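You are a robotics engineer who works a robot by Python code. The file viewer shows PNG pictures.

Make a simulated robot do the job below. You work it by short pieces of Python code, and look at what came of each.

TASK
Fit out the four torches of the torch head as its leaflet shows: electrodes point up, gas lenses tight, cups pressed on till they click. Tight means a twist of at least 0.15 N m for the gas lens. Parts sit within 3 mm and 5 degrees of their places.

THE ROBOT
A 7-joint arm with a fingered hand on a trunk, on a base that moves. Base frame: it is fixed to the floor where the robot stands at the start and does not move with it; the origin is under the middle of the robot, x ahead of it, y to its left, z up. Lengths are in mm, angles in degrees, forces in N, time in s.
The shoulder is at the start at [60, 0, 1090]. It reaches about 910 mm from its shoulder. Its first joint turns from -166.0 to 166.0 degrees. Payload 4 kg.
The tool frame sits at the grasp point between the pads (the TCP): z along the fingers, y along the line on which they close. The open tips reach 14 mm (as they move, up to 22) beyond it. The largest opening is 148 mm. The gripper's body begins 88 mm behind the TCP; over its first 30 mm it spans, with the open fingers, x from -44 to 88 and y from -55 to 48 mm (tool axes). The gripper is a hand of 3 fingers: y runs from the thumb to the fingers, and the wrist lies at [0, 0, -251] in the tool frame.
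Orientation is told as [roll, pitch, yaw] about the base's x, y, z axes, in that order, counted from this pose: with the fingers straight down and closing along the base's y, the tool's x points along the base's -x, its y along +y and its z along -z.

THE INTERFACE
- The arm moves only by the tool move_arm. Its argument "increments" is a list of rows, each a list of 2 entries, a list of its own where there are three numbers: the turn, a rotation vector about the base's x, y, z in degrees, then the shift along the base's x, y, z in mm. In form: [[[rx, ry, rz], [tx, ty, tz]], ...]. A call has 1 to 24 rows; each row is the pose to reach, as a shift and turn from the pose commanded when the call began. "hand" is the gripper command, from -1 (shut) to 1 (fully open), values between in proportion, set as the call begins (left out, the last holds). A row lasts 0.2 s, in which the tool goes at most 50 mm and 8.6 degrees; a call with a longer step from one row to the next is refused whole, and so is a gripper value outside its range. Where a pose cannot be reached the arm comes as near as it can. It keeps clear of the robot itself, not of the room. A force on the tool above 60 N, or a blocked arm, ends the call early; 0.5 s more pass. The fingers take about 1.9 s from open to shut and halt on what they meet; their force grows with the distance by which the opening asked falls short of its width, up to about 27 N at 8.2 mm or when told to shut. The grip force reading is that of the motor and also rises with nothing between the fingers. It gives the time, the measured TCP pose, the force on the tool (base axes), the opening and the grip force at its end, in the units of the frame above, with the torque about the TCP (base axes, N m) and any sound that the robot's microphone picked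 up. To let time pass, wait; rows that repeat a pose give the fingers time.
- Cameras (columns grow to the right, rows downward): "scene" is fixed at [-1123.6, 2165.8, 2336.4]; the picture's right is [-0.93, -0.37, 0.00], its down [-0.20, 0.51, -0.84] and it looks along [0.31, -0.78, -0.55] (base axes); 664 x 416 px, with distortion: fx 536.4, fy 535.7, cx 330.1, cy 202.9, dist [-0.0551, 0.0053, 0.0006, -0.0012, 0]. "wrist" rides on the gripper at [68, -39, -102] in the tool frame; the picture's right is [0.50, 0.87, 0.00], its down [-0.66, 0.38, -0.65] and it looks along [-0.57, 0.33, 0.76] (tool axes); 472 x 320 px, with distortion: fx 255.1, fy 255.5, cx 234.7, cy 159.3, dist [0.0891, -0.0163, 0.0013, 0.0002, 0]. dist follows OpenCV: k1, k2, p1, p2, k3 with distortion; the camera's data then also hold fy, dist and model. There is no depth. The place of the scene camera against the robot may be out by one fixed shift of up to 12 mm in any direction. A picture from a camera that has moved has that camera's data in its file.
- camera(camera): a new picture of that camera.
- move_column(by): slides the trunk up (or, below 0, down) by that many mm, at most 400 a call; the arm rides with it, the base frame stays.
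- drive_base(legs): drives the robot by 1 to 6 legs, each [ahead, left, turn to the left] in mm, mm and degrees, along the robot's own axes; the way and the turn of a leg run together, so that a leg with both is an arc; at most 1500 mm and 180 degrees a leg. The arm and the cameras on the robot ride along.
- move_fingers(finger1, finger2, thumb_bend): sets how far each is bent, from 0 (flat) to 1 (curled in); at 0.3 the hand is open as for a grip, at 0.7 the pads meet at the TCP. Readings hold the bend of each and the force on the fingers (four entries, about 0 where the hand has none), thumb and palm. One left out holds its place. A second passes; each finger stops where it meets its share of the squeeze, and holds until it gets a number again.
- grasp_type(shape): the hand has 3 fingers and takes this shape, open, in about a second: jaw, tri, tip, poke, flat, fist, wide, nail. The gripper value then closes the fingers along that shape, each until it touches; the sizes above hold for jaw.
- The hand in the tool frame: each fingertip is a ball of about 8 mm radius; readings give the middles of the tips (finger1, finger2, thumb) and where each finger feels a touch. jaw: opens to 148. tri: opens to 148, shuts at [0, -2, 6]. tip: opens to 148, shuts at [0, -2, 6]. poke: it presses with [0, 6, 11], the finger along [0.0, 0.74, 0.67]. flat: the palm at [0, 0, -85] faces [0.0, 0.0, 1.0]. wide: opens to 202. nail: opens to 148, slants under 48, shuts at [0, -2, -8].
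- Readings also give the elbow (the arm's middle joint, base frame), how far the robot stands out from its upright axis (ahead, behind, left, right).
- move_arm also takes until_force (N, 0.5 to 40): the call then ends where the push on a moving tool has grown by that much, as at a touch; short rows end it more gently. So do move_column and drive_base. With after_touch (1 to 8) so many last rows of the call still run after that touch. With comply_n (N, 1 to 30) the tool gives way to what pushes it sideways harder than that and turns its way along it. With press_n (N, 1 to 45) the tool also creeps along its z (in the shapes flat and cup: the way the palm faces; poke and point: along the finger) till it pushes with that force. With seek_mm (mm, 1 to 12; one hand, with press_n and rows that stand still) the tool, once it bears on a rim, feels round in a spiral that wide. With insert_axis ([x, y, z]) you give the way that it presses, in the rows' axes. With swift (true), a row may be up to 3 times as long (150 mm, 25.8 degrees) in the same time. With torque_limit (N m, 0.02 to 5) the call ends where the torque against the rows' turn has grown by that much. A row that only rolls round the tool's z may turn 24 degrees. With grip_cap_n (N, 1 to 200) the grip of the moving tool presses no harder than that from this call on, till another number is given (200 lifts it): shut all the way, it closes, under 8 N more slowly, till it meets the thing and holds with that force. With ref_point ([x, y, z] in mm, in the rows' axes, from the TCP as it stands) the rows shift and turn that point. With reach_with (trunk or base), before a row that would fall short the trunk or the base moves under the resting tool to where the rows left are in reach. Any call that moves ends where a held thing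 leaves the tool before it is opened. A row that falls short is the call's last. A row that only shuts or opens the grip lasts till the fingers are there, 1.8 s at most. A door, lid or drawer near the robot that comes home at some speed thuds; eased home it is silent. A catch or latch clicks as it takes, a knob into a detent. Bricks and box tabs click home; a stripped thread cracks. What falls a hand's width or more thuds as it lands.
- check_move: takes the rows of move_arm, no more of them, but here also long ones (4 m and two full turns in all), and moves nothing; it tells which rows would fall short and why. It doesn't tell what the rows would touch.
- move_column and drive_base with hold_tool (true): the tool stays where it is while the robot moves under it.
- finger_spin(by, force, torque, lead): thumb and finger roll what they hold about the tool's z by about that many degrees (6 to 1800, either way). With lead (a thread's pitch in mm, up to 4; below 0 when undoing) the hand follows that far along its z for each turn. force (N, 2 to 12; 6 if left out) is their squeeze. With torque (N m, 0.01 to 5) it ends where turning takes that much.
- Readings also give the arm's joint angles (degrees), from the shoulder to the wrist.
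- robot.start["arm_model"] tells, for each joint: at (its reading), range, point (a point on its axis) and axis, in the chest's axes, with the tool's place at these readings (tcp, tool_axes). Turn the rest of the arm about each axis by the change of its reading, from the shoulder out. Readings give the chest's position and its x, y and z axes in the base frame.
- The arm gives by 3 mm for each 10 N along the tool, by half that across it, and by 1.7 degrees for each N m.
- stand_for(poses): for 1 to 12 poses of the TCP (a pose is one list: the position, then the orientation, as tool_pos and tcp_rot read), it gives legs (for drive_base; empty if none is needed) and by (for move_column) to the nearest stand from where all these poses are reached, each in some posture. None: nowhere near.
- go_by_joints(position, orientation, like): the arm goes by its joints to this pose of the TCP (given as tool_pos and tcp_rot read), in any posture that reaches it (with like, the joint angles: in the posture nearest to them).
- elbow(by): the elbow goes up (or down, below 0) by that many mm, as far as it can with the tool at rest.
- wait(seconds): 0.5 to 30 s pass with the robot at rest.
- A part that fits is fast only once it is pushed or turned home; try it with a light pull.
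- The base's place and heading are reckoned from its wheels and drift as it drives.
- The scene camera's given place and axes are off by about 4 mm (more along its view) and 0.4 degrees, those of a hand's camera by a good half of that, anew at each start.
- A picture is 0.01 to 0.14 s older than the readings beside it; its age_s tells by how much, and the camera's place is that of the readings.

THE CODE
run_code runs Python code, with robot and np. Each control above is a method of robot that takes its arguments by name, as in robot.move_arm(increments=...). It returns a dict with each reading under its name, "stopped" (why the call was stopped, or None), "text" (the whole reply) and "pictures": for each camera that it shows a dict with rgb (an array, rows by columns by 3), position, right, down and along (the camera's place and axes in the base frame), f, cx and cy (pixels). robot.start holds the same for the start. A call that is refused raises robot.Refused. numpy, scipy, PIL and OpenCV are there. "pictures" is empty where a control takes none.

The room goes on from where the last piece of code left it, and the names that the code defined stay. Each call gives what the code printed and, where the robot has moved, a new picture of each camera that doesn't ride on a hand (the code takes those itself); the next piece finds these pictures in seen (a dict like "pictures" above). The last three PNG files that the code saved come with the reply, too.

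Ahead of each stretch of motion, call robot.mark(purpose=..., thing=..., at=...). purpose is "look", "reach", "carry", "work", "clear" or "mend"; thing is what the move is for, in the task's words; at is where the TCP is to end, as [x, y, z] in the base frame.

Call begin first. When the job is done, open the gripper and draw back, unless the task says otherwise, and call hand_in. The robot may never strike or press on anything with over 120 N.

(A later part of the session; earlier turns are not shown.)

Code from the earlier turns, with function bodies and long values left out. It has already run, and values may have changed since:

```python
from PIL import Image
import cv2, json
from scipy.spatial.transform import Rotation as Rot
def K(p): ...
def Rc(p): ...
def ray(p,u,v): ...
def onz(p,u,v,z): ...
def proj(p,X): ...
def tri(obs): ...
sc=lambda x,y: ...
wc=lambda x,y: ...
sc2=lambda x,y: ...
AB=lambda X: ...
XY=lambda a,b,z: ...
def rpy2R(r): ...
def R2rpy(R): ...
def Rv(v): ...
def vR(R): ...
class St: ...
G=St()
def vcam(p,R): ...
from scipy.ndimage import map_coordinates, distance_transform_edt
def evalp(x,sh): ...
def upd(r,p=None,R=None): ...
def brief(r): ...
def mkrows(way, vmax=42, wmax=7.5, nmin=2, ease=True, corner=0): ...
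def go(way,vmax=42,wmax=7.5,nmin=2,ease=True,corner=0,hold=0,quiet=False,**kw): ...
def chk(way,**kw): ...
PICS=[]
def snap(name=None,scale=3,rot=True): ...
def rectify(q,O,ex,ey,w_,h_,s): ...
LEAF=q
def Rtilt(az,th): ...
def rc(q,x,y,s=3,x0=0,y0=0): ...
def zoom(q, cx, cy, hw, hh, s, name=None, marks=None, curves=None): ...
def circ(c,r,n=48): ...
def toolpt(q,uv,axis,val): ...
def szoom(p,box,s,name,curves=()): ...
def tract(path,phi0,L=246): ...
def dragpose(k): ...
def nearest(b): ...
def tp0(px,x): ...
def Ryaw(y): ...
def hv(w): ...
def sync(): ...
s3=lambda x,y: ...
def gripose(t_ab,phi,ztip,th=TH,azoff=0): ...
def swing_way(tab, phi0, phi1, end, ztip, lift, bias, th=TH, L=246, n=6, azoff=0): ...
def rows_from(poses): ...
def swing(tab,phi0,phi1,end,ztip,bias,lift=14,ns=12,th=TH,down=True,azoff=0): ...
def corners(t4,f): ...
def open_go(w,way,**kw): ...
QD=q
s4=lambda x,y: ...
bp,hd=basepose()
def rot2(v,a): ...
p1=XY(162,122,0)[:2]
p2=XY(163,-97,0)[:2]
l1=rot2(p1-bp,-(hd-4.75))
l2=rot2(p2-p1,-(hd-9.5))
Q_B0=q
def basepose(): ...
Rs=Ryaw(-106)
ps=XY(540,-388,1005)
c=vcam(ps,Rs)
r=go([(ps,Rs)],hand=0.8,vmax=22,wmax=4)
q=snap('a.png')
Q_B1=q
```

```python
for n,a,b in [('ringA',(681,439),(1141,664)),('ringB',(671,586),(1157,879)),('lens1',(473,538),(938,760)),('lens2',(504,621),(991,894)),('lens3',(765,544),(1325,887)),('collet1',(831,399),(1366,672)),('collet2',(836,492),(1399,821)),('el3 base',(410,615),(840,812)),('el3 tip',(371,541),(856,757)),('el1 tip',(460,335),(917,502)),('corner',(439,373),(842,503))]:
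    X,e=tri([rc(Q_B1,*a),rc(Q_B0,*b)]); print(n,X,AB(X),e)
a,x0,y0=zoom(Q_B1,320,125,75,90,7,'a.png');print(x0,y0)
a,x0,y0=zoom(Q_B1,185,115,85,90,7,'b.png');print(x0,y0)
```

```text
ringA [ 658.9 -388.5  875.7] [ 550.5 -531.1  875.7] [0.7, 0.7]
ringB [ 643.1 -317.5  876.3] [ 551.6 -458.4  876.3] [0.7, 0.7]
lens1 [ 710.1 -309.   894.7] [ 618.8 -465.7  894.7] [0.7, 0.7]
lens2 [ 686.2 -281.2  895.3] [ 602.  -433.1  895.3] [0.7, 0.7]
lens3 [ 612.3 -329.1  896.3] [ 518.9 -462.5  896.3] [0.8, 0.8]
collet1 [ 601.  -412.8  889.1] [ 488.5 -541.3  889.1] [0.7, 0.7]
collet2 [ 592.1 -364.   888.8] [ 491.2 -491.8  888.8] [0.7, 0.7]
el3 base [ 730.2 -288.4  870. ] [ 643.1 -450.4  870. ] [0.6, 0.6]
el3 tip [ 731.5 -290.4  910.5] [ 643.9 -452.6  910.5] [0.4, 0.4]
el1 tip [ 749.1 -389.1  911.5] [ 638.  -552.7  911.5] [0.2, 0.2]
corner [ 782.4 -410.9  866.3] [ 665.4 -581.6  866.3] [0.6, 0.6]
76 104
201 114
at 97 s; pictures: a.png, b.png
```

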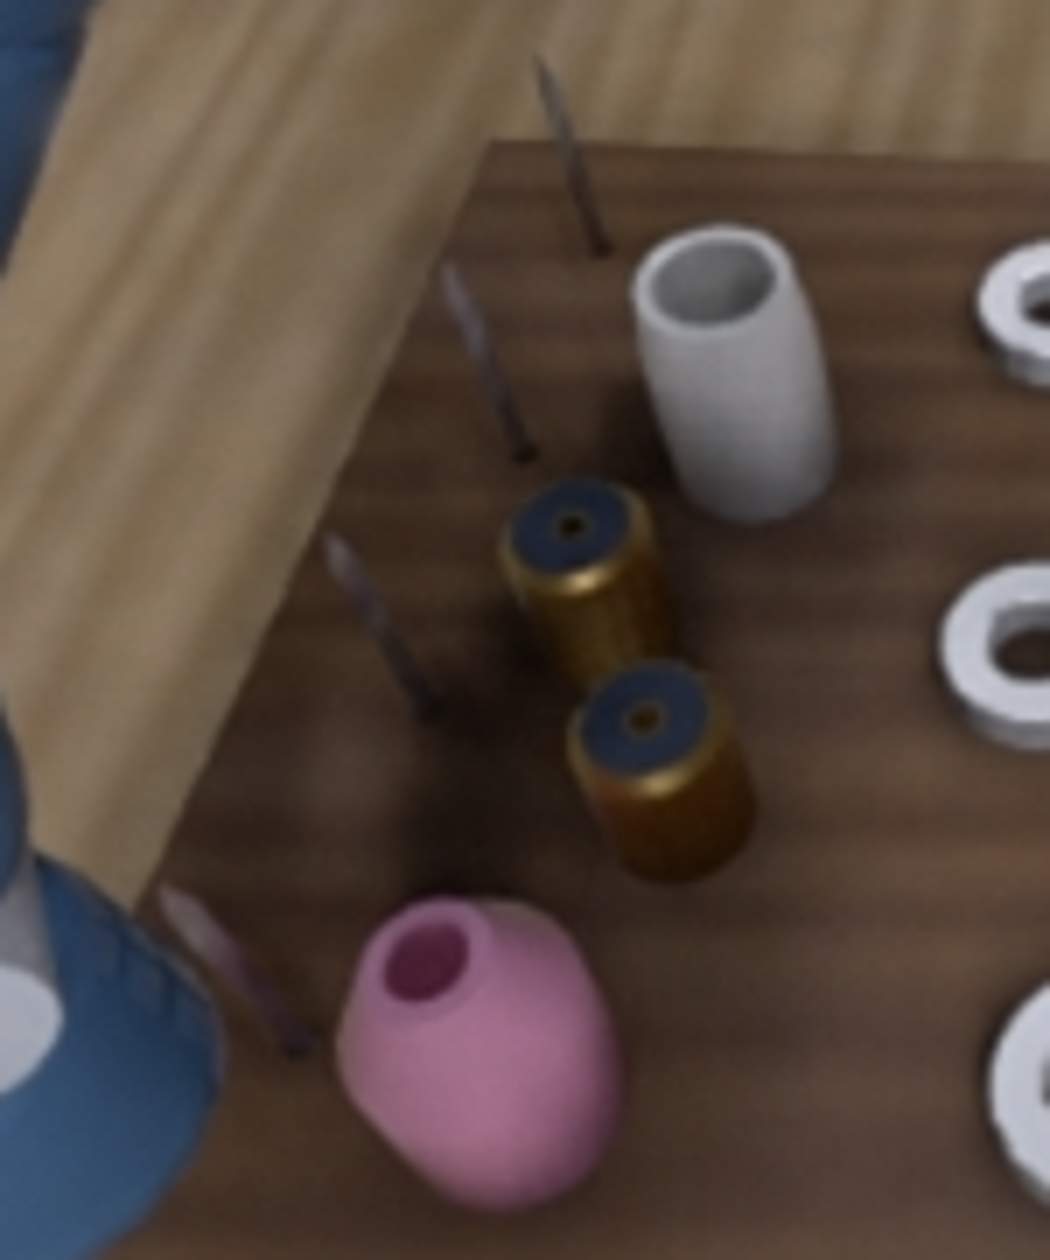

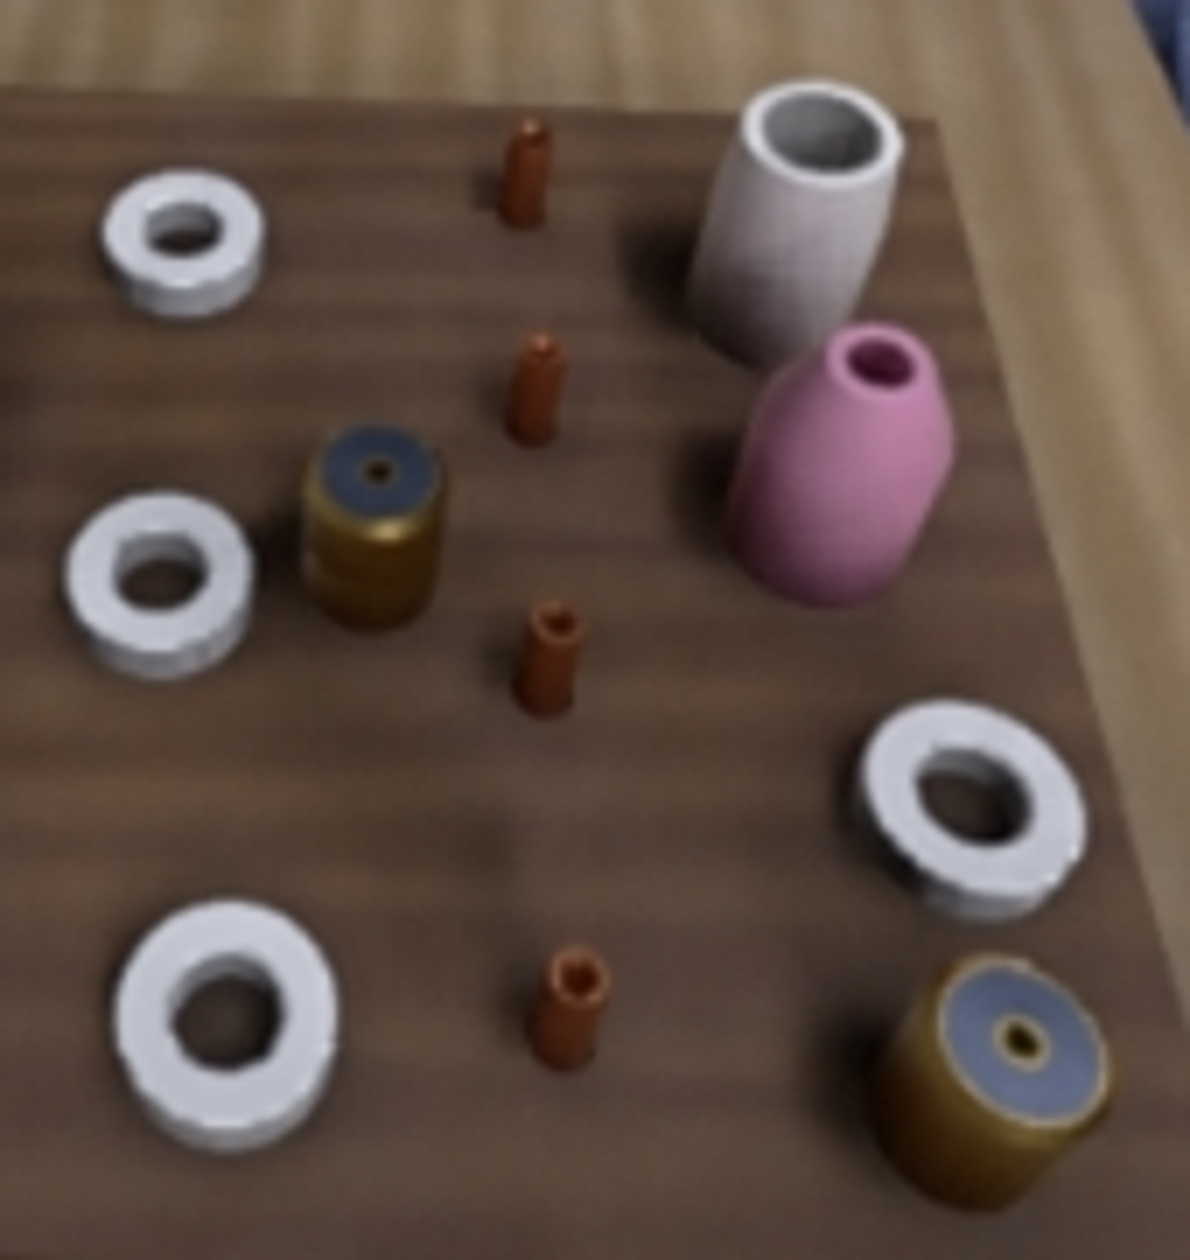

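```python
from scipy.optimize import least_squares
from scipy.ndimage import gaussian_filter, spline_filter
def cam_adj(q,d6):
    # d6: shift (world mm) and turn (world deg) of the camera
    c={k:q[k] for k in ('f','fy','cx','cy','dist')}; c['position']=q['position']+d6[:3]
    M=Rc(q)@Rv(d6[3:]).T; c['right'],c['down'],c['along']=M; return c
def fproj(c,X):
    Y=(X-c['position'])@Rc(c).T; x=Y[:,0]/Y[:,2];y=Y[:,1]/Y[:,2];r2=x*x+y*y;k1,k2,p1,p2,_=c['dist']
    s=1+k1*r2+k2*r2*r2
    return np.c_[c['f']*(x*s+2*p1*x*y+p2*(r2+2*x*x))+c['cx'],c['fy']*(y*s+p1*(r2+2*y*y)+2*p2*x*y)+c['cy']]
def feat_pts(cpos,c,ax,feats):
    ax=np.array(ax,float);ax/=np.linalg.norm(ax); v=cpos-c; v=v-(v@ax)*ax; D=np.linalg.norm(v); e1=v/D; e2=np.cross(ax,e1)
    P=[];Tn=[];I=[]
    for i,f in enumerate(feats):
        if f[0]=='c':
            _,r,h,a0,a1,n=f; t=np.radians(np.linspace(a0,a1,n))
            P.append(c+h*ax+r*(np.cos(t)[:,None]*e1+np.sin(t)[:,None]*e2)); Tn.append(-np.sin(t)[:,None]*e1+np.cos(t)[:,None]*e2); I+= [i]*n
        else:
            _,r,h0,h1,n=f; a=np.arccos(min(1,r/D))
            for sg in (1,-1):
                P.append(c+np.linspace(h0,h1,n)[:,None]*ax+r*(np.cos(a)*e1+sg*np.sin(a)*e2)); Tn.append(np.tile(ax,(n,1))); I+=[i]*n
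    return np.vstack(P),np.vstack(Tn),np.array(I)
def imgs(q):
    if 'sp' not in q: q['sp']=[spline_filter(gaussian_filter(q['rgb'][...,k].astype(float),0.5),3) for k in range(3)]
    return q['sp']
def find_edges(q,uv,nrm,R=2.5):
    s=np.arange(-R-.5,R+.51,0.125); U=uv[:,None,:]+s[None,:,None]*nrm[:,None,:]
    pr=np.stack([map_coordinates(im,[U[...,1],U[...,0]],order=3,prefilter=False,mode='nearest') for im in imgs(q)],-1)
    g=np.linalg.norm(np.gradient(pr,0.125,axis=1),axis=-1)
    pk=(g[:,1:-1]>=g[:,:-2])&(g[:,1:-1]>g[:,2:]); sc_=np.where(pk,g[:,1:-1]*np.exp(-0.5*(s[1:-1]/(0.7*R))**2),0)
    k=sc_.argmax(1)+1; ii=np.arange(len(k)); a,b,c=g[ii,k-1],g[ii,k],g[ii,k+1]
    off=s[k]+0.125*0.5*(a-c)/np.minimum(a-2*b+c,-1e-9)
    w=np.where(sc_.max(1)>0,np.clip((b-3)/15,0,1),0)
    w*=(uv[:,0]>2)&(uv[:,0]<469)&(uv[:,1]>2)&(uv[:,1]<317)
    if 'mask' in q: w*=q['mask'][np.clip(uv[:,1].round().astype(int),0,319),np.clip(uv[:,0].round().astype(int),0,471)]
    return uv+off[:,None]*nrm,w
def efit(build,x0,sig,Rs=(3,2,1.3,1.1),spx=0.45):
    # build(x)-> list of (q,cam,centre,axis,feats)
    x0=np.array(x0,float);sig=np.array(sig,float);x=x0.copy()
    for R in Rs:
        obs=[]
        for q_,c_,ce,ax_,ft in build(x):
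            P,Tn,I=feat_pts(c_['position'],ce,ax_,ft);uv=fproj(c_,P);t=fproj(c_,P+0.05*Tn)-uv;t/=np.linalg.norm(t,axis=1)[:,None];n=np.c_[-t[:,1],t[:,0]]
            e,w=find_edges(q_,uv,n,R);obs.append((e,n,w,I))
        def res(x,raw=False):
            out=[]
            for (q_,c_,ce,ax_,ft),(e,n,w,I) in zip(build(x),obs):
                d=np.sum((fproj(c_,feat_pts(c_['position'],ce,ax_,ft)[0])-e)*n,1)
                if raw: out.append((d,w,I));continue
                k=0.35*R; out.append(np.sqrt(w)*np.sign(d)*k*np.sqrt(np.log1p((d/k)**2))/spx)
            return out if raw else np.r_[np.concatenate(out),(x-x0)/sig]
        s_=least_squares(res,x,x_scale=np.minimum(sig,1),diff_step=None,max_nfev=12);x=s_.x
    cov=np.linalg.inv(s_.jac.T@s_.jac); raw=res(x,True)
    d=np.concatenate([a[0] for a in raw]);w=np.concatenate([a[1] for a in raw])
    return x,np.sqrt(np.diag(cov)),dict(rms=np.sqrt(np.sum(w*d*d)/w.sum()),n=w.sum(),raw=raw,obs=obs,items=build(x))
def show(info,q,name,s=8,pad=10,maxw=1400,box=None):
    its=[(it,ob) for it,ob in zip(info['items'],info['obs']) if it[0] is q]
    uvs=[fproj(it[1],feat_pts(it[1]['position'],*it[2:])[0]) for it,_ in its]; A=np.vstack(uvs)
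    lo=np.maximum(A.min(0)-pad,0);hi=np.minimum(A.max(0)+pad,[471,319])
    if box is not None: lo,hi=np.array(box[:2]),np.array(box[2:])
    hw,hh=((hi-lo)/2).astype(int)+1; s=int(max(2,min(s,maxw/(2*hw),1100/(2*hh))))
    a,x0,y0=zoom(q,*(lo+hi)/2,hw,hh,s); f=lambda uv:np.c_[(471-uv[:,0]-x0+.5)*s-.5,(319-uv[:,1]-y0+.5)*s-.5]
    a=(255*(a/255.)**0.75).astype(np.uint8)
    for uv,(it,ob) in zip(uvs,its):
        for p_,e,w in zip(f(uv),f(ob[0]),ob[2]):
            if w>0.1: cv2.circle(a,tuple((e*16).astype(int)),16,(255,0,0),-1,cv2.LINE_AA,4)
            cv2.circle(a,tuple((p_*16).astype(int)),18,(0,255,0),-1,cv2.LINE_AA,4)
    if name: Image.fromarray(a).save(name)
    return a
UP=np.array([0,0,1.])
ZB=867.5
px={'rA':(681,439),'rB':(671,586),'rC':(699,776),'rD':(1019,683),'l1':(473,538),'l2':(504,621),'l3':(765,544),'l4':(1040,788),
'c1':(831,399),'c2':(836,492),'c3':(841,608),'c4':(850,759),'e1':(460,335),'e2':(419,424),'e3':(371,541),'e4':(298,692),
'w1':(534,431),'w2':(955,397),'p1':(410,724),'p2':(981,496)}
ZT={'r':876,'l':895.5,'c':889,'e':911,'w':915,'p':915}
PART={k:onz(*rc(Q_B1,*v),ZT[k[0]]) for k,v in px.items()}
rings=['rA','rB','rC','rD']
def bld(x):
    ro,ri,h,rb,z=x[:5]; F=[('c',ro,0,70,290,24),('c',ri,0,-100,100,14),('c',rb,-h,-65,65,12)]
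    out=[(Q_B1,Q_B1,np.r_[x[5+2*i:7+2*i],z],UP,F) for i in range(4)]
    c0=cam_adj(Q_B0,np.r_[x[13:16],0,0,0])
    return out+[(Q_B0,c0,np.r_[x[5+2*i:7+2*i],z],UP,F) for i in range(2)]
x,sd_,inf=efit(bld,np.r_[14.5,7.3,8,14,876,np.concatenate([PART[k][:2] for k in rings]),0,0,0],np.r_[1,1,2,1,2,[3]*8,1,1,.7])
np.set_printoptions(precision=2);print(x,sd_,inf['rms']); show(inf,Q_B1,'a.png')
for k in PART: print(k,PART[k],AB(PART[k]))
```

```text
[  14.09    7.34    8.31   13.89  875.92  658.83 -387.53  643.28 -316.96
  616.89 -255.83  525.14 -309.25    0.45    0.81   -1.17] [0.08 0.07 0.42 0.19 1.12 0.33 1.02 0.26 0.7  0.15 0.4  0.34 0.65 0.64
 0.32 0.47] 0.1845026900915994
rA [ 658.88 -387.34  876.  ] [ 550.73 -529.98  876.  ]
rB [ 643.19 -316.89  876.  ] [ 551.86 -457.81  876.  ]
rC [ 616.98 -255.4   876.  ] [ 540.67 -391.91  876.  ]
rD [ 525.35 -308.9   876.  ] [ 439.11 -422.63  876.  ]
l1 [ 709.64 -307.73  895.5 ] [ 618.62 -464.36  895.5 ]
l2 [ 686.18 -280.39  895.5 ] [ 602.16 -432.31  895.5 ]
l3 [ 612.49 -328.74  895.5 ] [ 519.24 -462.2   895.5 ]
l4 [ 526.53 -268.36  895.5 ] [ 449.69 -383.48  895.5 ]
c1 [ 601.13 -411.89  889.  ] [ 488.86 -540.42  889.  ]
c2 [ 592.26 -362.88  889.  ] [ 491.63 -490.7   889.  ]
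c3 [ 584.   -314.16  889.  ] [ 494.92 -441.39  889.  ]
c4 [ 575.3  -265.89  889.  ] [ 497.69 -392.42  889.  ]
e1 [ 749.4  -389.35  911.  ] [ 638.3  -552.99  911.  ]
e2 [ 741.41 -340.05  911.  ] [ 642.   -503.19  911.  ]
e3 [ 731.05 -289.69  911.  ] [ 643.64 -451.8   911.  ]
e4 [ 723.36 -240.45  911.  ] [ 647.61 -402.11  911.  ]
w1 [ 698.52 -343.13  915.  ] [ 599.57 -496.21  915.  ]
w2 [ 557.14 -394.95  915.  ] [ 450.01 -513.72  915.  ]
p1 [ 688.28 -237.62  915.  ] [ 614.15 -391.2   915.  ]
p2 [ 547.21 -349.89  915.  ] [ 450.83 -467.58  915.  ]
at 97 s; pictures: a.png
```

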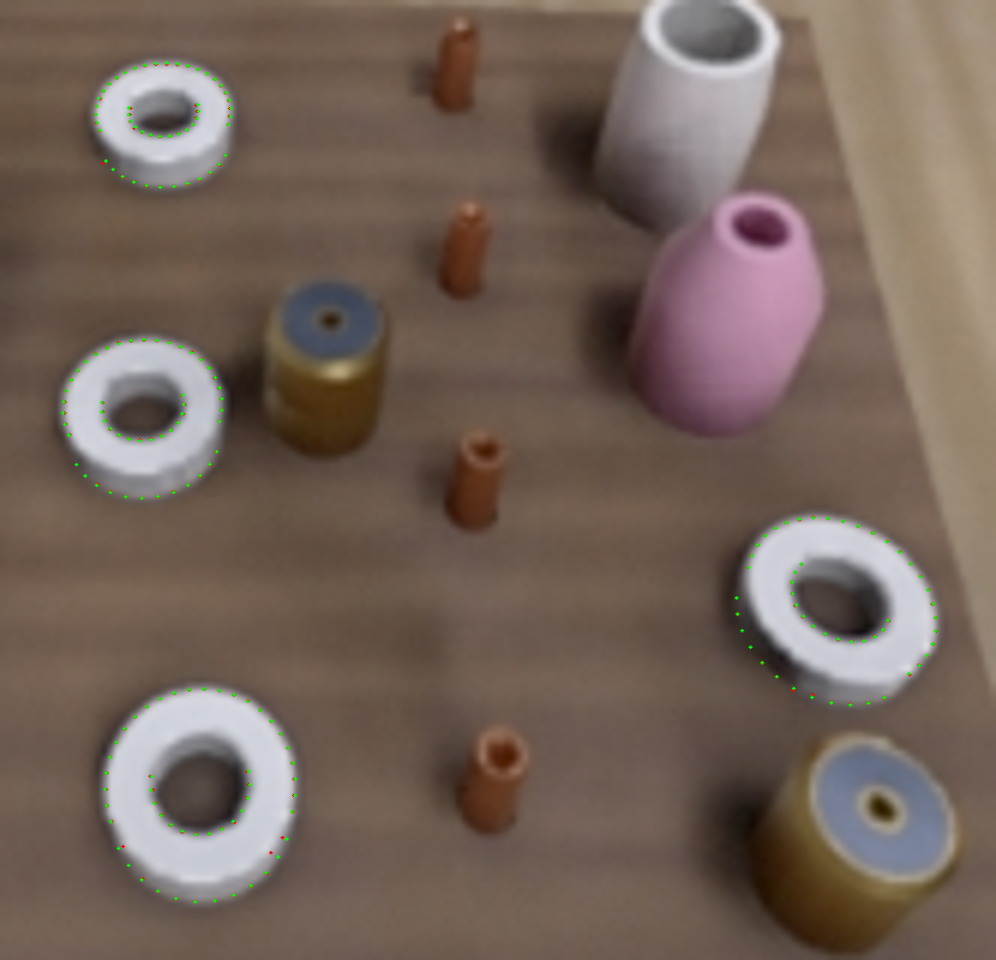

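```python
for i,k in enumerate(rings): PART[k]=np.r_[x[5+2*i:7+2*i],876]
RING=[('c',14.05,0,70,290,28),('c',7.3,0,-100,100,16),('c',13.9,-8.2,-65,65,14)]
robot.mark(purpose='reach',thing='insulator ring',at=(PART['rC']+[0,0,4]).round().tolist())
r=robot.grasp_type(shape='nail'); upd(r,G.p,G.R); print(r['fingertips'],r['grip_width'])
tgt=np.r_[PART['rC'][:2],905.]
r=go([(tgt,Ryaw(-106))],hand=hv(39),vmax=16); print(r['fingertips'],r['bend'])
q=snap('a.png')
```

```text
[[71.4, 41.7, 6.7], [-70.8, 41.0, 5.9], [0.3, -82.3, 6.6]] 148.1
{'time': 100.3, 'stopped': None, 'tool_pos': [618.0, -254.7, 904.2], 'tcp_rot': [0.2, 0.2, -106.0], 'contact_force': [0.0, -0.3, 0.4], 'moment': [-0.01, 0.0, 0.01], 'grip_width': 46.5, 'finger_force': 0.0}
    joints allow a turn about the tool's z of: [230.0, -220.0]
[[22.9, 12.8, -8.6], [-21.7, 13.3, -8.6], [-0.5, -28.9, -4.9]] [0.65, 0.65, 0.51]
at 100 s; pictures: scene, a.png
```

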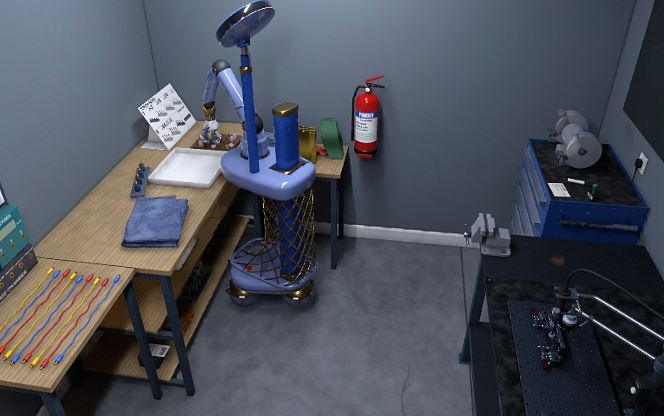

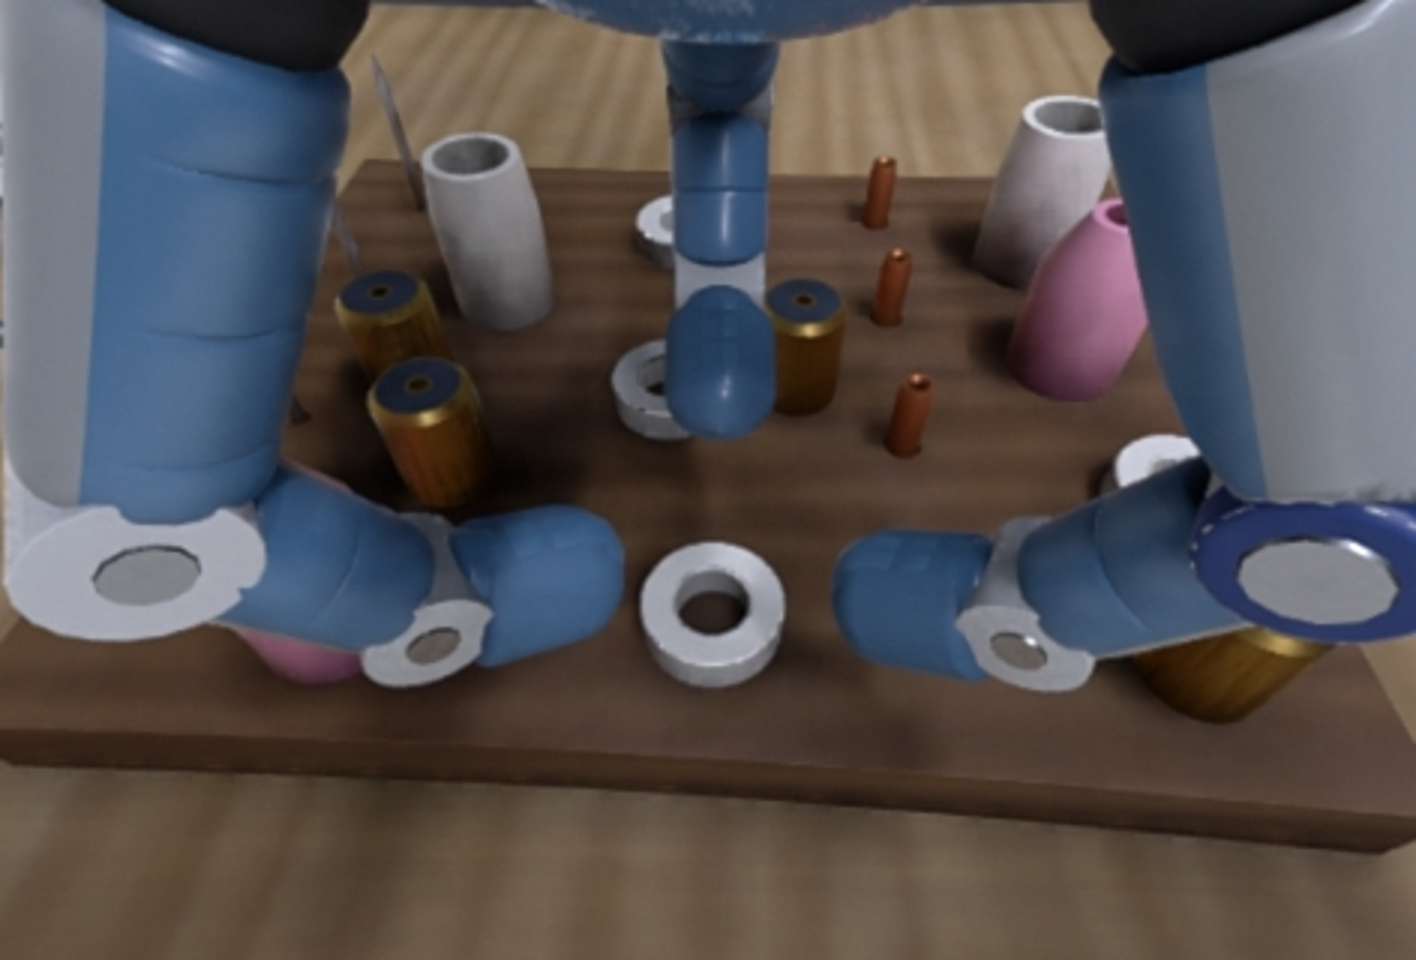

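```python
r=robot.wait(seconds=0.5); upd(r,G.p,G.R); print(r['fingertips'],r['bend'],r['grip_width'],r['tool_pos'])
q=snap()
def fit1(q,c0,feats,sig=(2,2,1.0),ax=UP,name=None,Rs=(3,2,1.3,1.1),pad=14):
    x,sd_,inf=efit(lambda x:[(q,q,x,ax,feats)],c0,sig,Rs=Rs)
    if name: show(inf,q,name,pad=pad)
    return x,sd_,inf
x,sd_,inf=fit1(q,PART['rC'],RING,name='a.png',Rs=(4,2.5,1.3,1.1),pad=30); print(x,sd_,inf['rms'],PART['rC'],q['position'],G.mR.T@(q['position']-G.mp))
print(tp0((1317,582),11),tp0((1018,650),9))
for n,a,b in [('lens1',(473,538),(380,291)),('lens2',(504,621),(419,384)),('lens3',(765,544),(803,300)),('c1',(831,399),(885,162)),('c2',(836,492),(899,255)),('c3',(841,608),(919,382)),('e1',(460,335),(374,54)),('w1',(534,431),(470,155)),('w2',(955,397),(1071,115)),('corner',(439,373),(366,160))]:
    X,e=tri([rc(Q_B1,*a),rc(q,*b)]); print(n,X,e)
```

```text
[[22.6, 14.7, -8.9], [-22.5, 14.4, -8.0], [-0.2, -28.3, -8.3]] [0.64, 0.64, 0.52] 38.1 [618.0, -254.7, 904.4]
[ 617.69 -256.59  877.32] [0.07 0.21 0.37] 0.15306340403936763 [ 616.89 -255.83  876.  ] [ 598.2 -179.1 1006.8] [  67.57  -39.51 -102.3 ]
[ 11.   -64.09 -46.32] [  9.   -48.43 -16.44]
lens1 [ 706.86 -304.53  900.59] [0.0, 0.0]
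lens2 [ 683.51 -277.6   901.31] [0.1, 0.1]
lens3 [ 612.61 -325.54  899.9 ] [0.5, 0.5]
c1 [ 601.44 -410.11  890.66] [0.4, 0.4]
c2 [ 592.78 -360.21  892.18] [0.5, 0.5]
c3 [ 584.47 -311.7   892.96] [0.3, 0.3]
e1 [ 745.13 -383.23  916.53] [0.2, 0.2]
w1 [ 699.58 -344.22  913.58] [0.3, 0.3]
w2 [ 557.39 -396.73  913.56] [0.5, 0.5]
corner [ 777.69 -404.65  871.98] [0.1, 0.1]
at 101 s; pictures: scene, a.png
```

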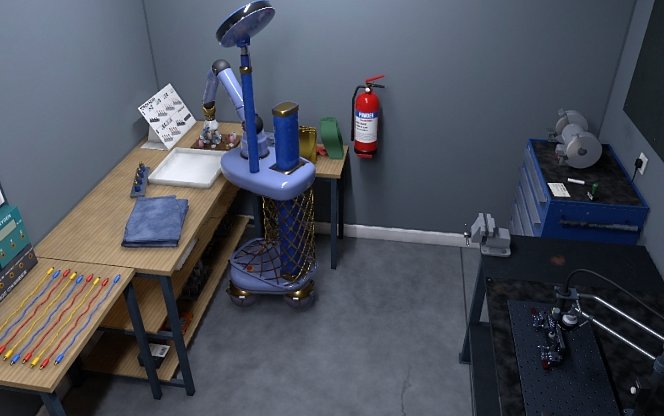

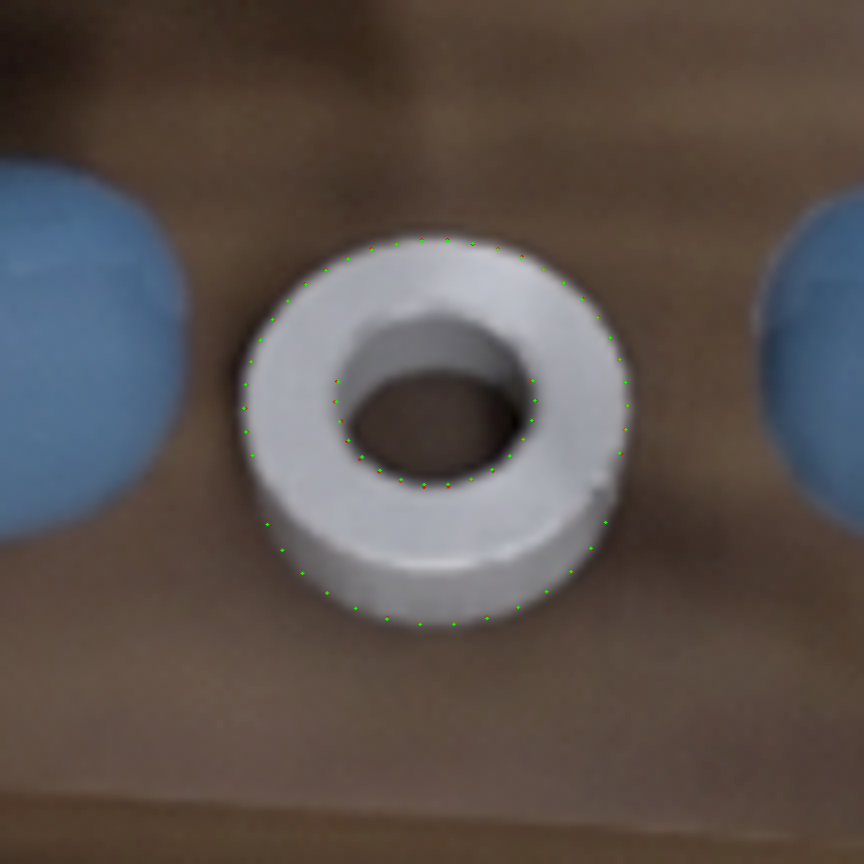

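```python
CAM0=np.array([68,-39,-102.])
_r=np.array([0.5,0.8660254,0]);_al=np.array([-0.5659,0.3264,0.7571]);_al-=_r*(_al@_r);_al/=np.linalg.norm(_al)
Ms=[Rc(p_)@p_['tR'] for p_ in PICS]; CR0=Rot.from_matrix(np.array(Ms)).mean().as_matrix(); print(np.round(CR0,4).tolist(), np.std([vR(M.T@CR0) for M in Ms],0))
ps_=np.array([p_['tR'].T@(p_['position']-p_['tp']) for p_ in PICS]); print(ps_.mean(0),ps_.std(0))
def tcp_of(q):
    R=Rc(q).T@CR0; return q['position']-R@CAM0,R
tc,Rq=tcp_of(q); print(tc)
d=x-tc; print(d)
tgt=G.p+np.r_[d[:2],d[2]-8.2+4.5]
r=go([(tgt,G.R)],vmax=12)
r=robot.move_arm(increments=[[[0,0,0],[0,0,0]]]*4,press_n=3); upd(r); brief(r); print(r['finger forces'],r['fingertips'])
q=snap('a.png')
```

```text
[[0.4995, 0.8663, -0.0004], [-0.6557, 0.3777, -0.6538], [-0.5662, 0.3268, 0.7567]] [0.08 0.09 0.09]
[  68.49  -39.52 -103.06] [0.82 0.9  0.81]
[ 617.28 -254.79  904.54]
[  0.42  -1.8  -27.21]
{'time': 102.0, 'stopped': None, 'tool_pos': [617.8, -258.8, 874.4], 'tcp_rot': [0.2, 0.2, -106.0], 'contact_force': [0.1, -0.1, -0.1], 'moment': [0.02, 0.02, 0.01], 'grip_width': 39.3, 'finger_force': 0.1}
    joints allow a turn about the tool's z of: [230.0, -220.0]
{'time': 103.2, 'stopped': None, 'tool_pos': [616.9, -258.1, 870.3], 'tcp_rot': [0.2, 0.2, -106.0], 'contact_force': [0.0, -0.3, -0.7], 'moment': [0.0, -0.01, -0.03], 'grip_width': 39.3, 'finger_force': 0.0}
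    mean force: [0.19, -0.03, -0.22]
    joints allow a turn about the tool's z of: [230.0, -220.0]
[0.0, 0.0, 0.0, 0.0, 0.0, 0.0] [[23.7, 13.9, -6.8], [-23.9, 12.8, -8.0], [0.0, -27.7, -7.9]]
at 103 s; pictures: scene, a.png
```

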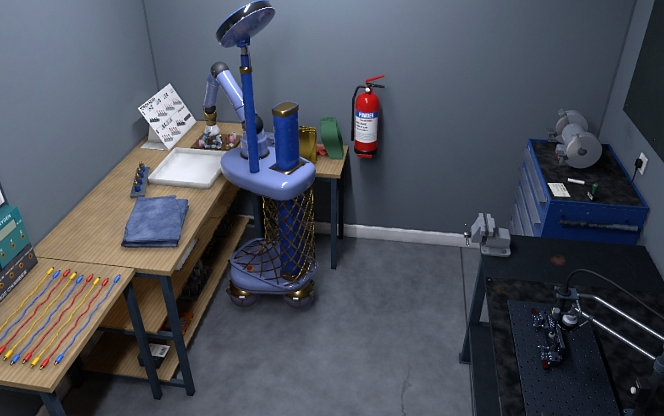

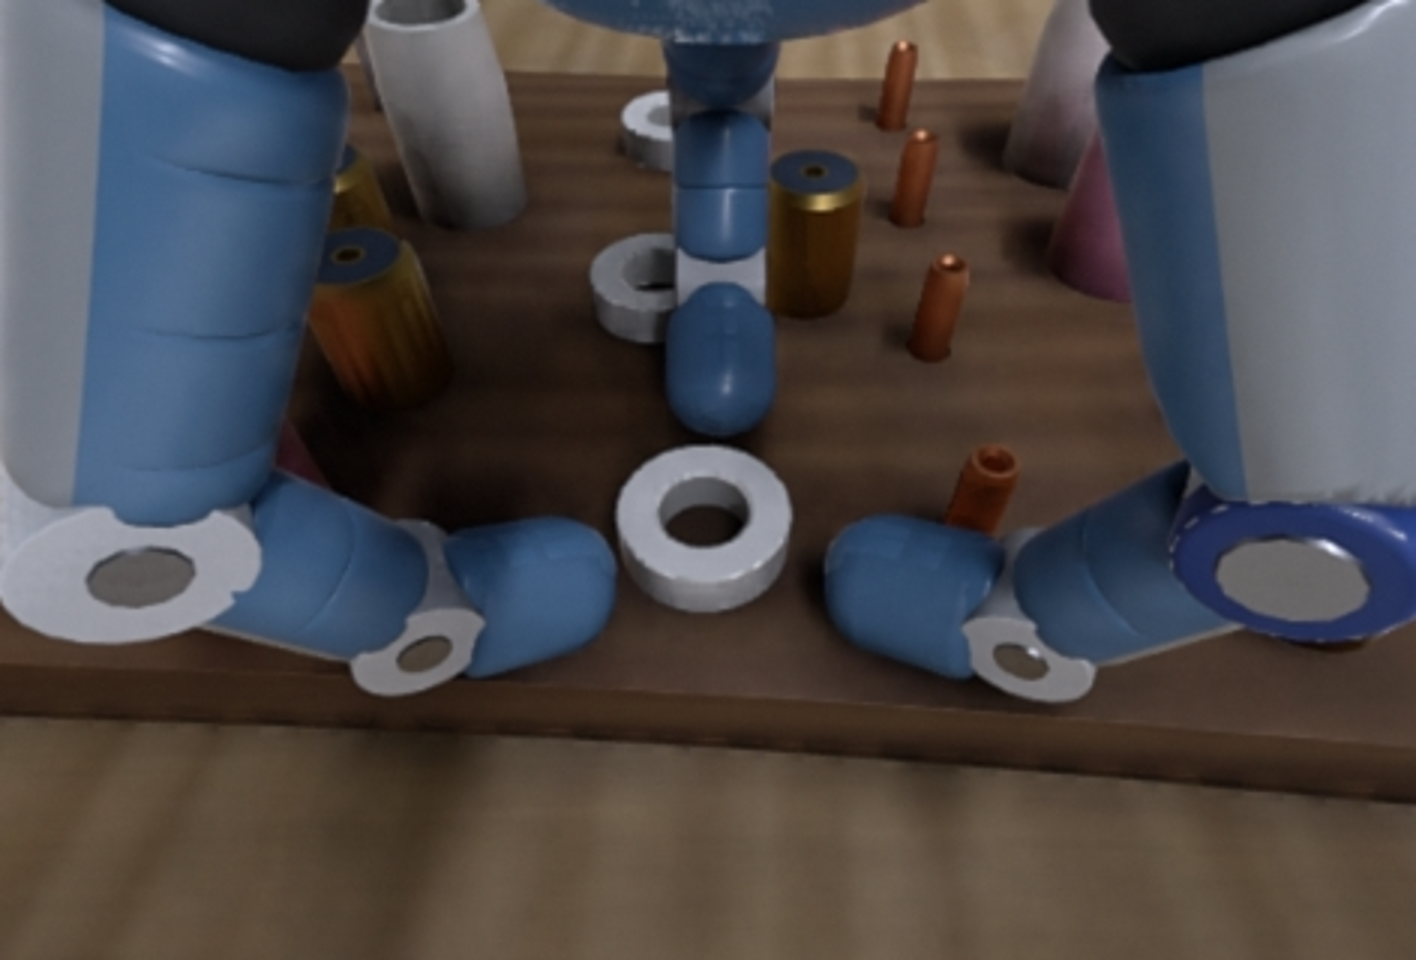

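```python
x,sd_,inf=fit1(q,x,RING,Rs=(5,3,1.3,1.1)); tc,Rq=tcp_of(q); print(x,sd_,inf['rms'],x-tc,Rq.T@(x-tc))
d=x-tc
rows=[[[0,0,0],[float(d[0])*f,float(d[1])*f,0]] for f in (0.6,1,1,1,1,1)]
r=robot.move_arm(increments=rows,press_n=3); upd(r); brief(r); print(r['finger forces'],r['fingertips'])
q=snap()
x,sd_,inf=fit1(q,x,RING,Rs=(5,3,1.3,1.1),name='a.png',pad=50); tc,Rq=tcp_of(q); print(x,sd_,inf['rms'],x-tc,Rq.T@(x-tc))
```

```text
[ 617.38 -255.99  876.98] [0.07 0.19 0.25] 0.21526881677951987 [0.79 1.81 5.9 ] [ 1.98  0.28 -5.89]
{'time': 104.9, 'stopped': None, 'tool_pos': [616.9, -256.5, 869.7], 'tcp_rot': [0.2, 0.1, -106.0], 'contact_force': [-0.4, -0.5, 4.2], 'moment': [-0.03, -0.01, 0.02], 'grip_width': 38.0, 'finger_force': 0.2}
    mean force: [-0.32, -0.94, 3.63]
    touch: [[19.8, 9.2, -0.3], [-21.4, 8.9, -0.4], [-0.3, -26.0, 0.8]]
    joints allow a turn about the tool's z of: [230.0, -220.0]
[1.0, 1.9, 0.0, 0.0, 1.0, 0.0] [[22.5, 14.1, -7.9], [-24.1, 14.5, -7.5], [0.0, -27.7, -7.9]]
[ 617.74 -254.66  876.98] [0.07 0.19 0.26] 0.23362039310299829 [0.32 0.2  6.48] [ 0.31  0.27 -6.47]
at 105 s; pictures: scene, a.png
```

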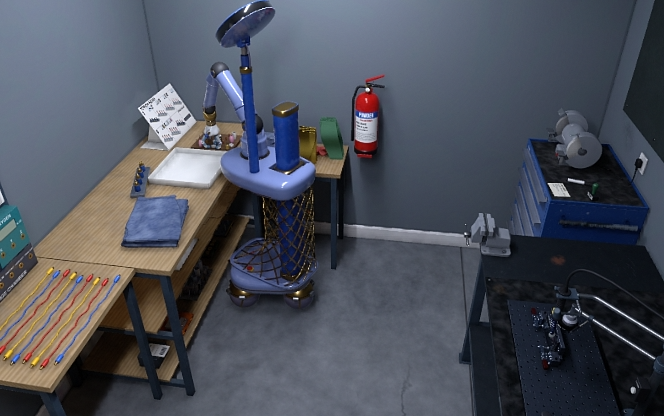

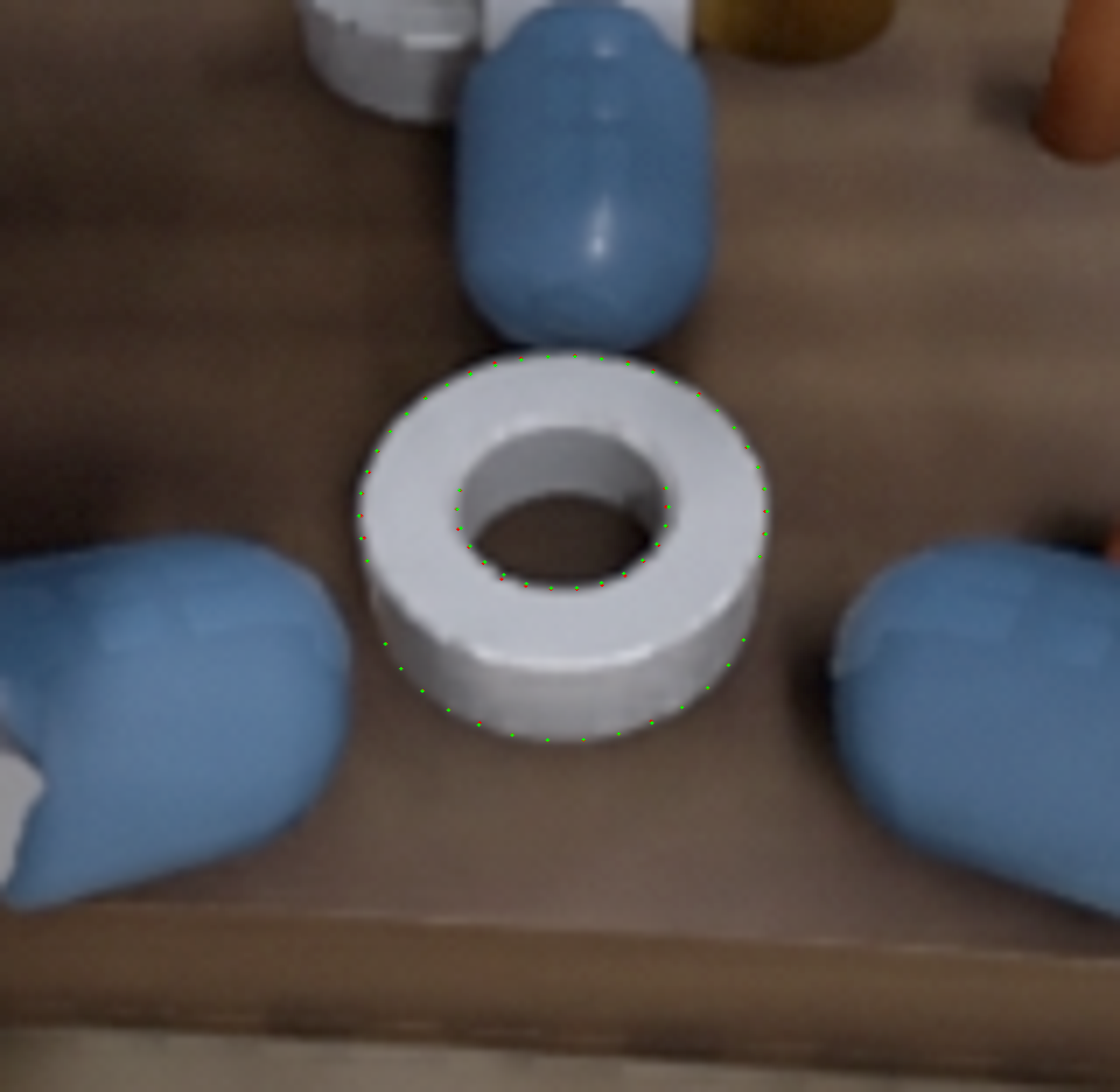

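```python
r=robot.move_arm(increments=[[[0,0,0],[0,0,0]]]*2,press_n=3,hand=-1,grip_cap_n=5); upd(r); brief(r); print(r['finger forces'],r['fingertips'])
robot.mark(purpose='carry',thing='insulator ring',at=XY(839,-46,908).round().tolist())
r=go([(G.p+[0,0,26],G.R)],vmax=8); print(r['finger forces'],r['fingertips'])
q=snap('b.png')
tc,Rq=tcp_of(q)
x,sd_,inf=fit1(q,tc+[0,0,6.5],RING,Rs=(5,3,1.3,1.1),name='a.png',pad=50);  print(x,sd_,inf['rms'],x-tc,Rq.T@(x-tc))
```

```text
{'time': 105.8, 'stopped': None, 'tool_pos': [617.0, -256.1, 869.7], 'tcp_rot': [0.2, 0.2, -106.0], 'contact_force': [-0.1, -0.2, 2.0], 'moment': [-0.01, -0.02, 0.02], 'grip_width': 24.1, 'finger_force': 3.7}
    mean force: [-0.23, -0.29, 2.87]
    touch: [[12.3, 6.9, -6.0], [-12.4, 7.1, -5.0], [1.1, -15.6, -6.2]]
    joints allow a turn about the tool's z of: [230.0, -220.0]
[2.1, 2.9, 0.0, 0.0, 2.0, 0.0] [[17.5, 9.8, -8.1], [-17.0, 9.9, -8.0], [0.1, -20.8, -7.6]]
{'time': 107.1, 'stopped': None, 'tool_pos': [617.4, -257.0, 896.0], 'tcp_rot': [0.2, 0.2, -106.0], 'contact_force': [0.3, 0.3, 0.0], 'moment': [-0.02, 0.06, -0.02], 'grip_width': 23.6, 'finger_force': 5.2}
    touch: [[12.4, 6.7, -8.6], [-11.5, 6.5, -9.1], [0.9, -13.4, -8.8]]
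    joints allow a turn about the tool's z of: [230.0, -210.0]
[4.4, 4.1, 0.0, 0.1, 3.3, 0.0] [[16.9, 8.9, -8.1], [-15.5, 8.8, -8.7], [0.2, -20.6, -8.7]]
[ 613.56 -255.71  904.19] [0.08 0.23 0.3 ] 0.38391733687409785 [-2.13  0.74  7.33] [ 0.15 -2.23 -7.34]
at 107 s; pictures: scene, b.png, a.png
```

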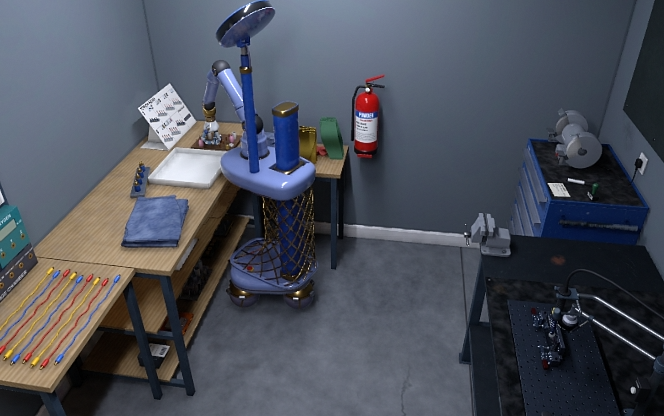

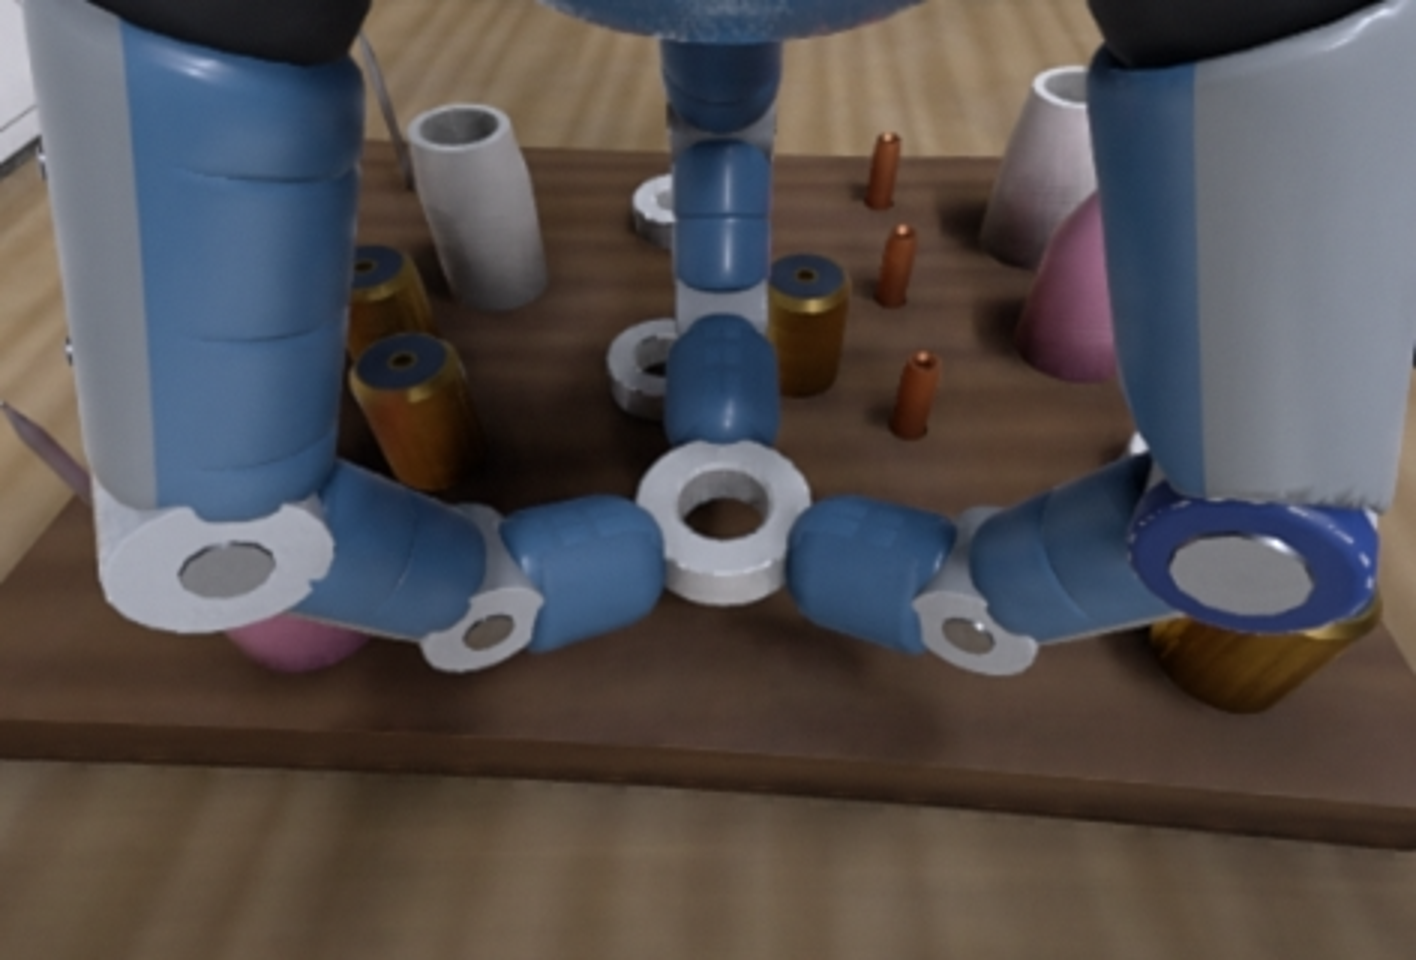

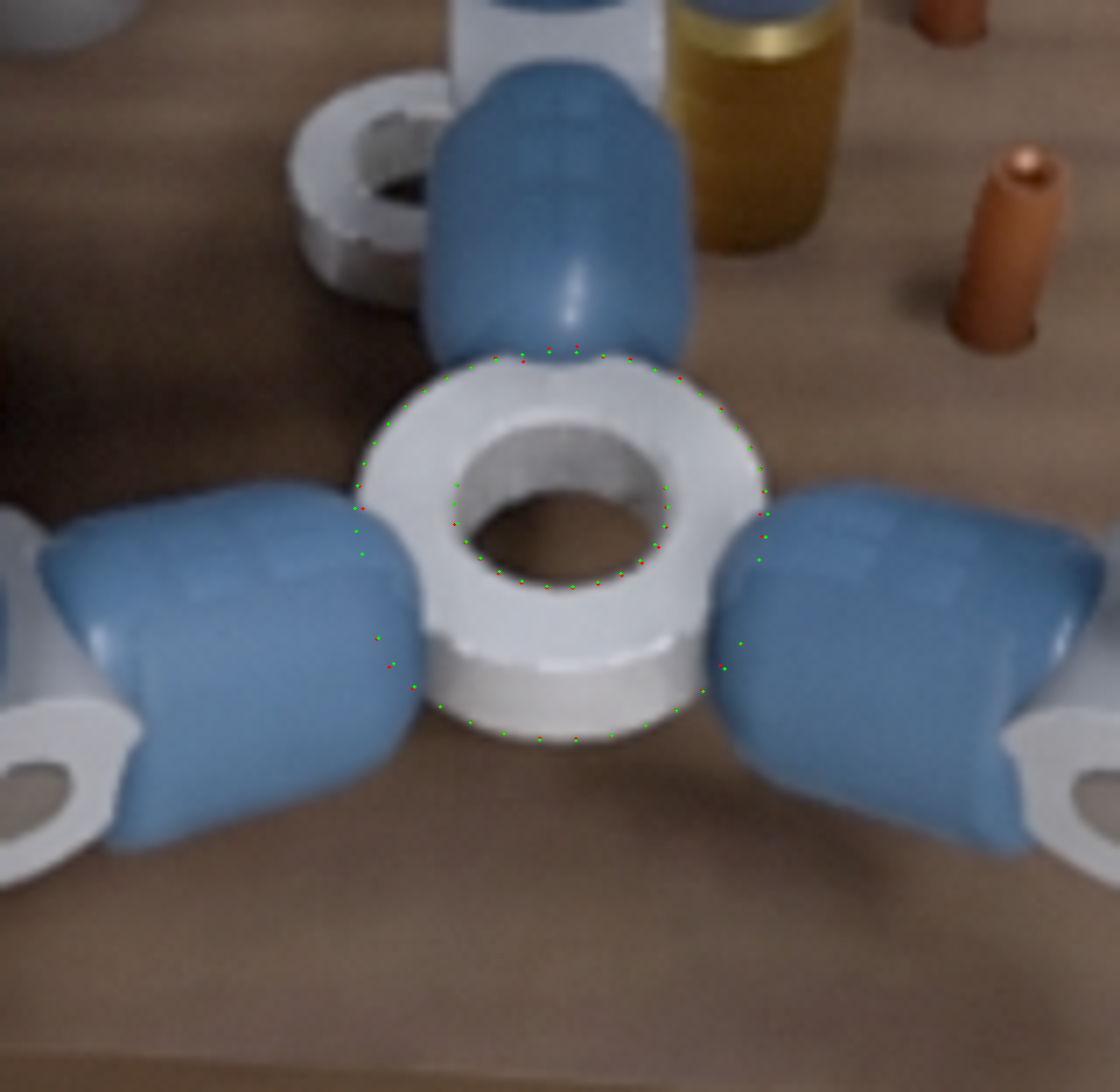

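```python
RINGH=[('c',14.05,0,100,160,10),('c',14.05,0,200,260,10),('c',7.3,0,-100,100,22),('c',13.9,-8.2,-36,36,12)]
YT=-58.5
tgt=XY(839,-46,965)
way=[(np.r_[G.p[:2],950.],G.R),(tgt,Ryaw(YT))]
r=go(way,vmax=36,corner=0.6); print(r['finger forces'],r['joint angles'],tgt)
q=snap('a.png'); QT1=q
```

```text
{'time': 110.8, 'stopped': None, 'tool_pos': [826.2, 150.8, 964.0], 'tcp_rot': [-0.3, 0.1, -58.6], 'contact_force': [0.5, 0.4, 0.2], 'moment': [-0.02, 0.0, -0.02], 'grip_width': 23.9, 'finger_force': 5.1}
    touch: [[12.8, 6.6, -7.7], [-9.7, 6.5, -8.7], [1.6, -14.0, -8.2]]
    joints allow a turn about the tool's z of: [190.0, -170.0]
[4.7, 3.9, 0.1, 0.0, 3.3, 0.1] [-29.0, 64.6, 7.0, 41.5, -6.6, 74.4, -8.3] [826.71 150.41 965.  ]
at 111 s; pictures: scene, a.png
```

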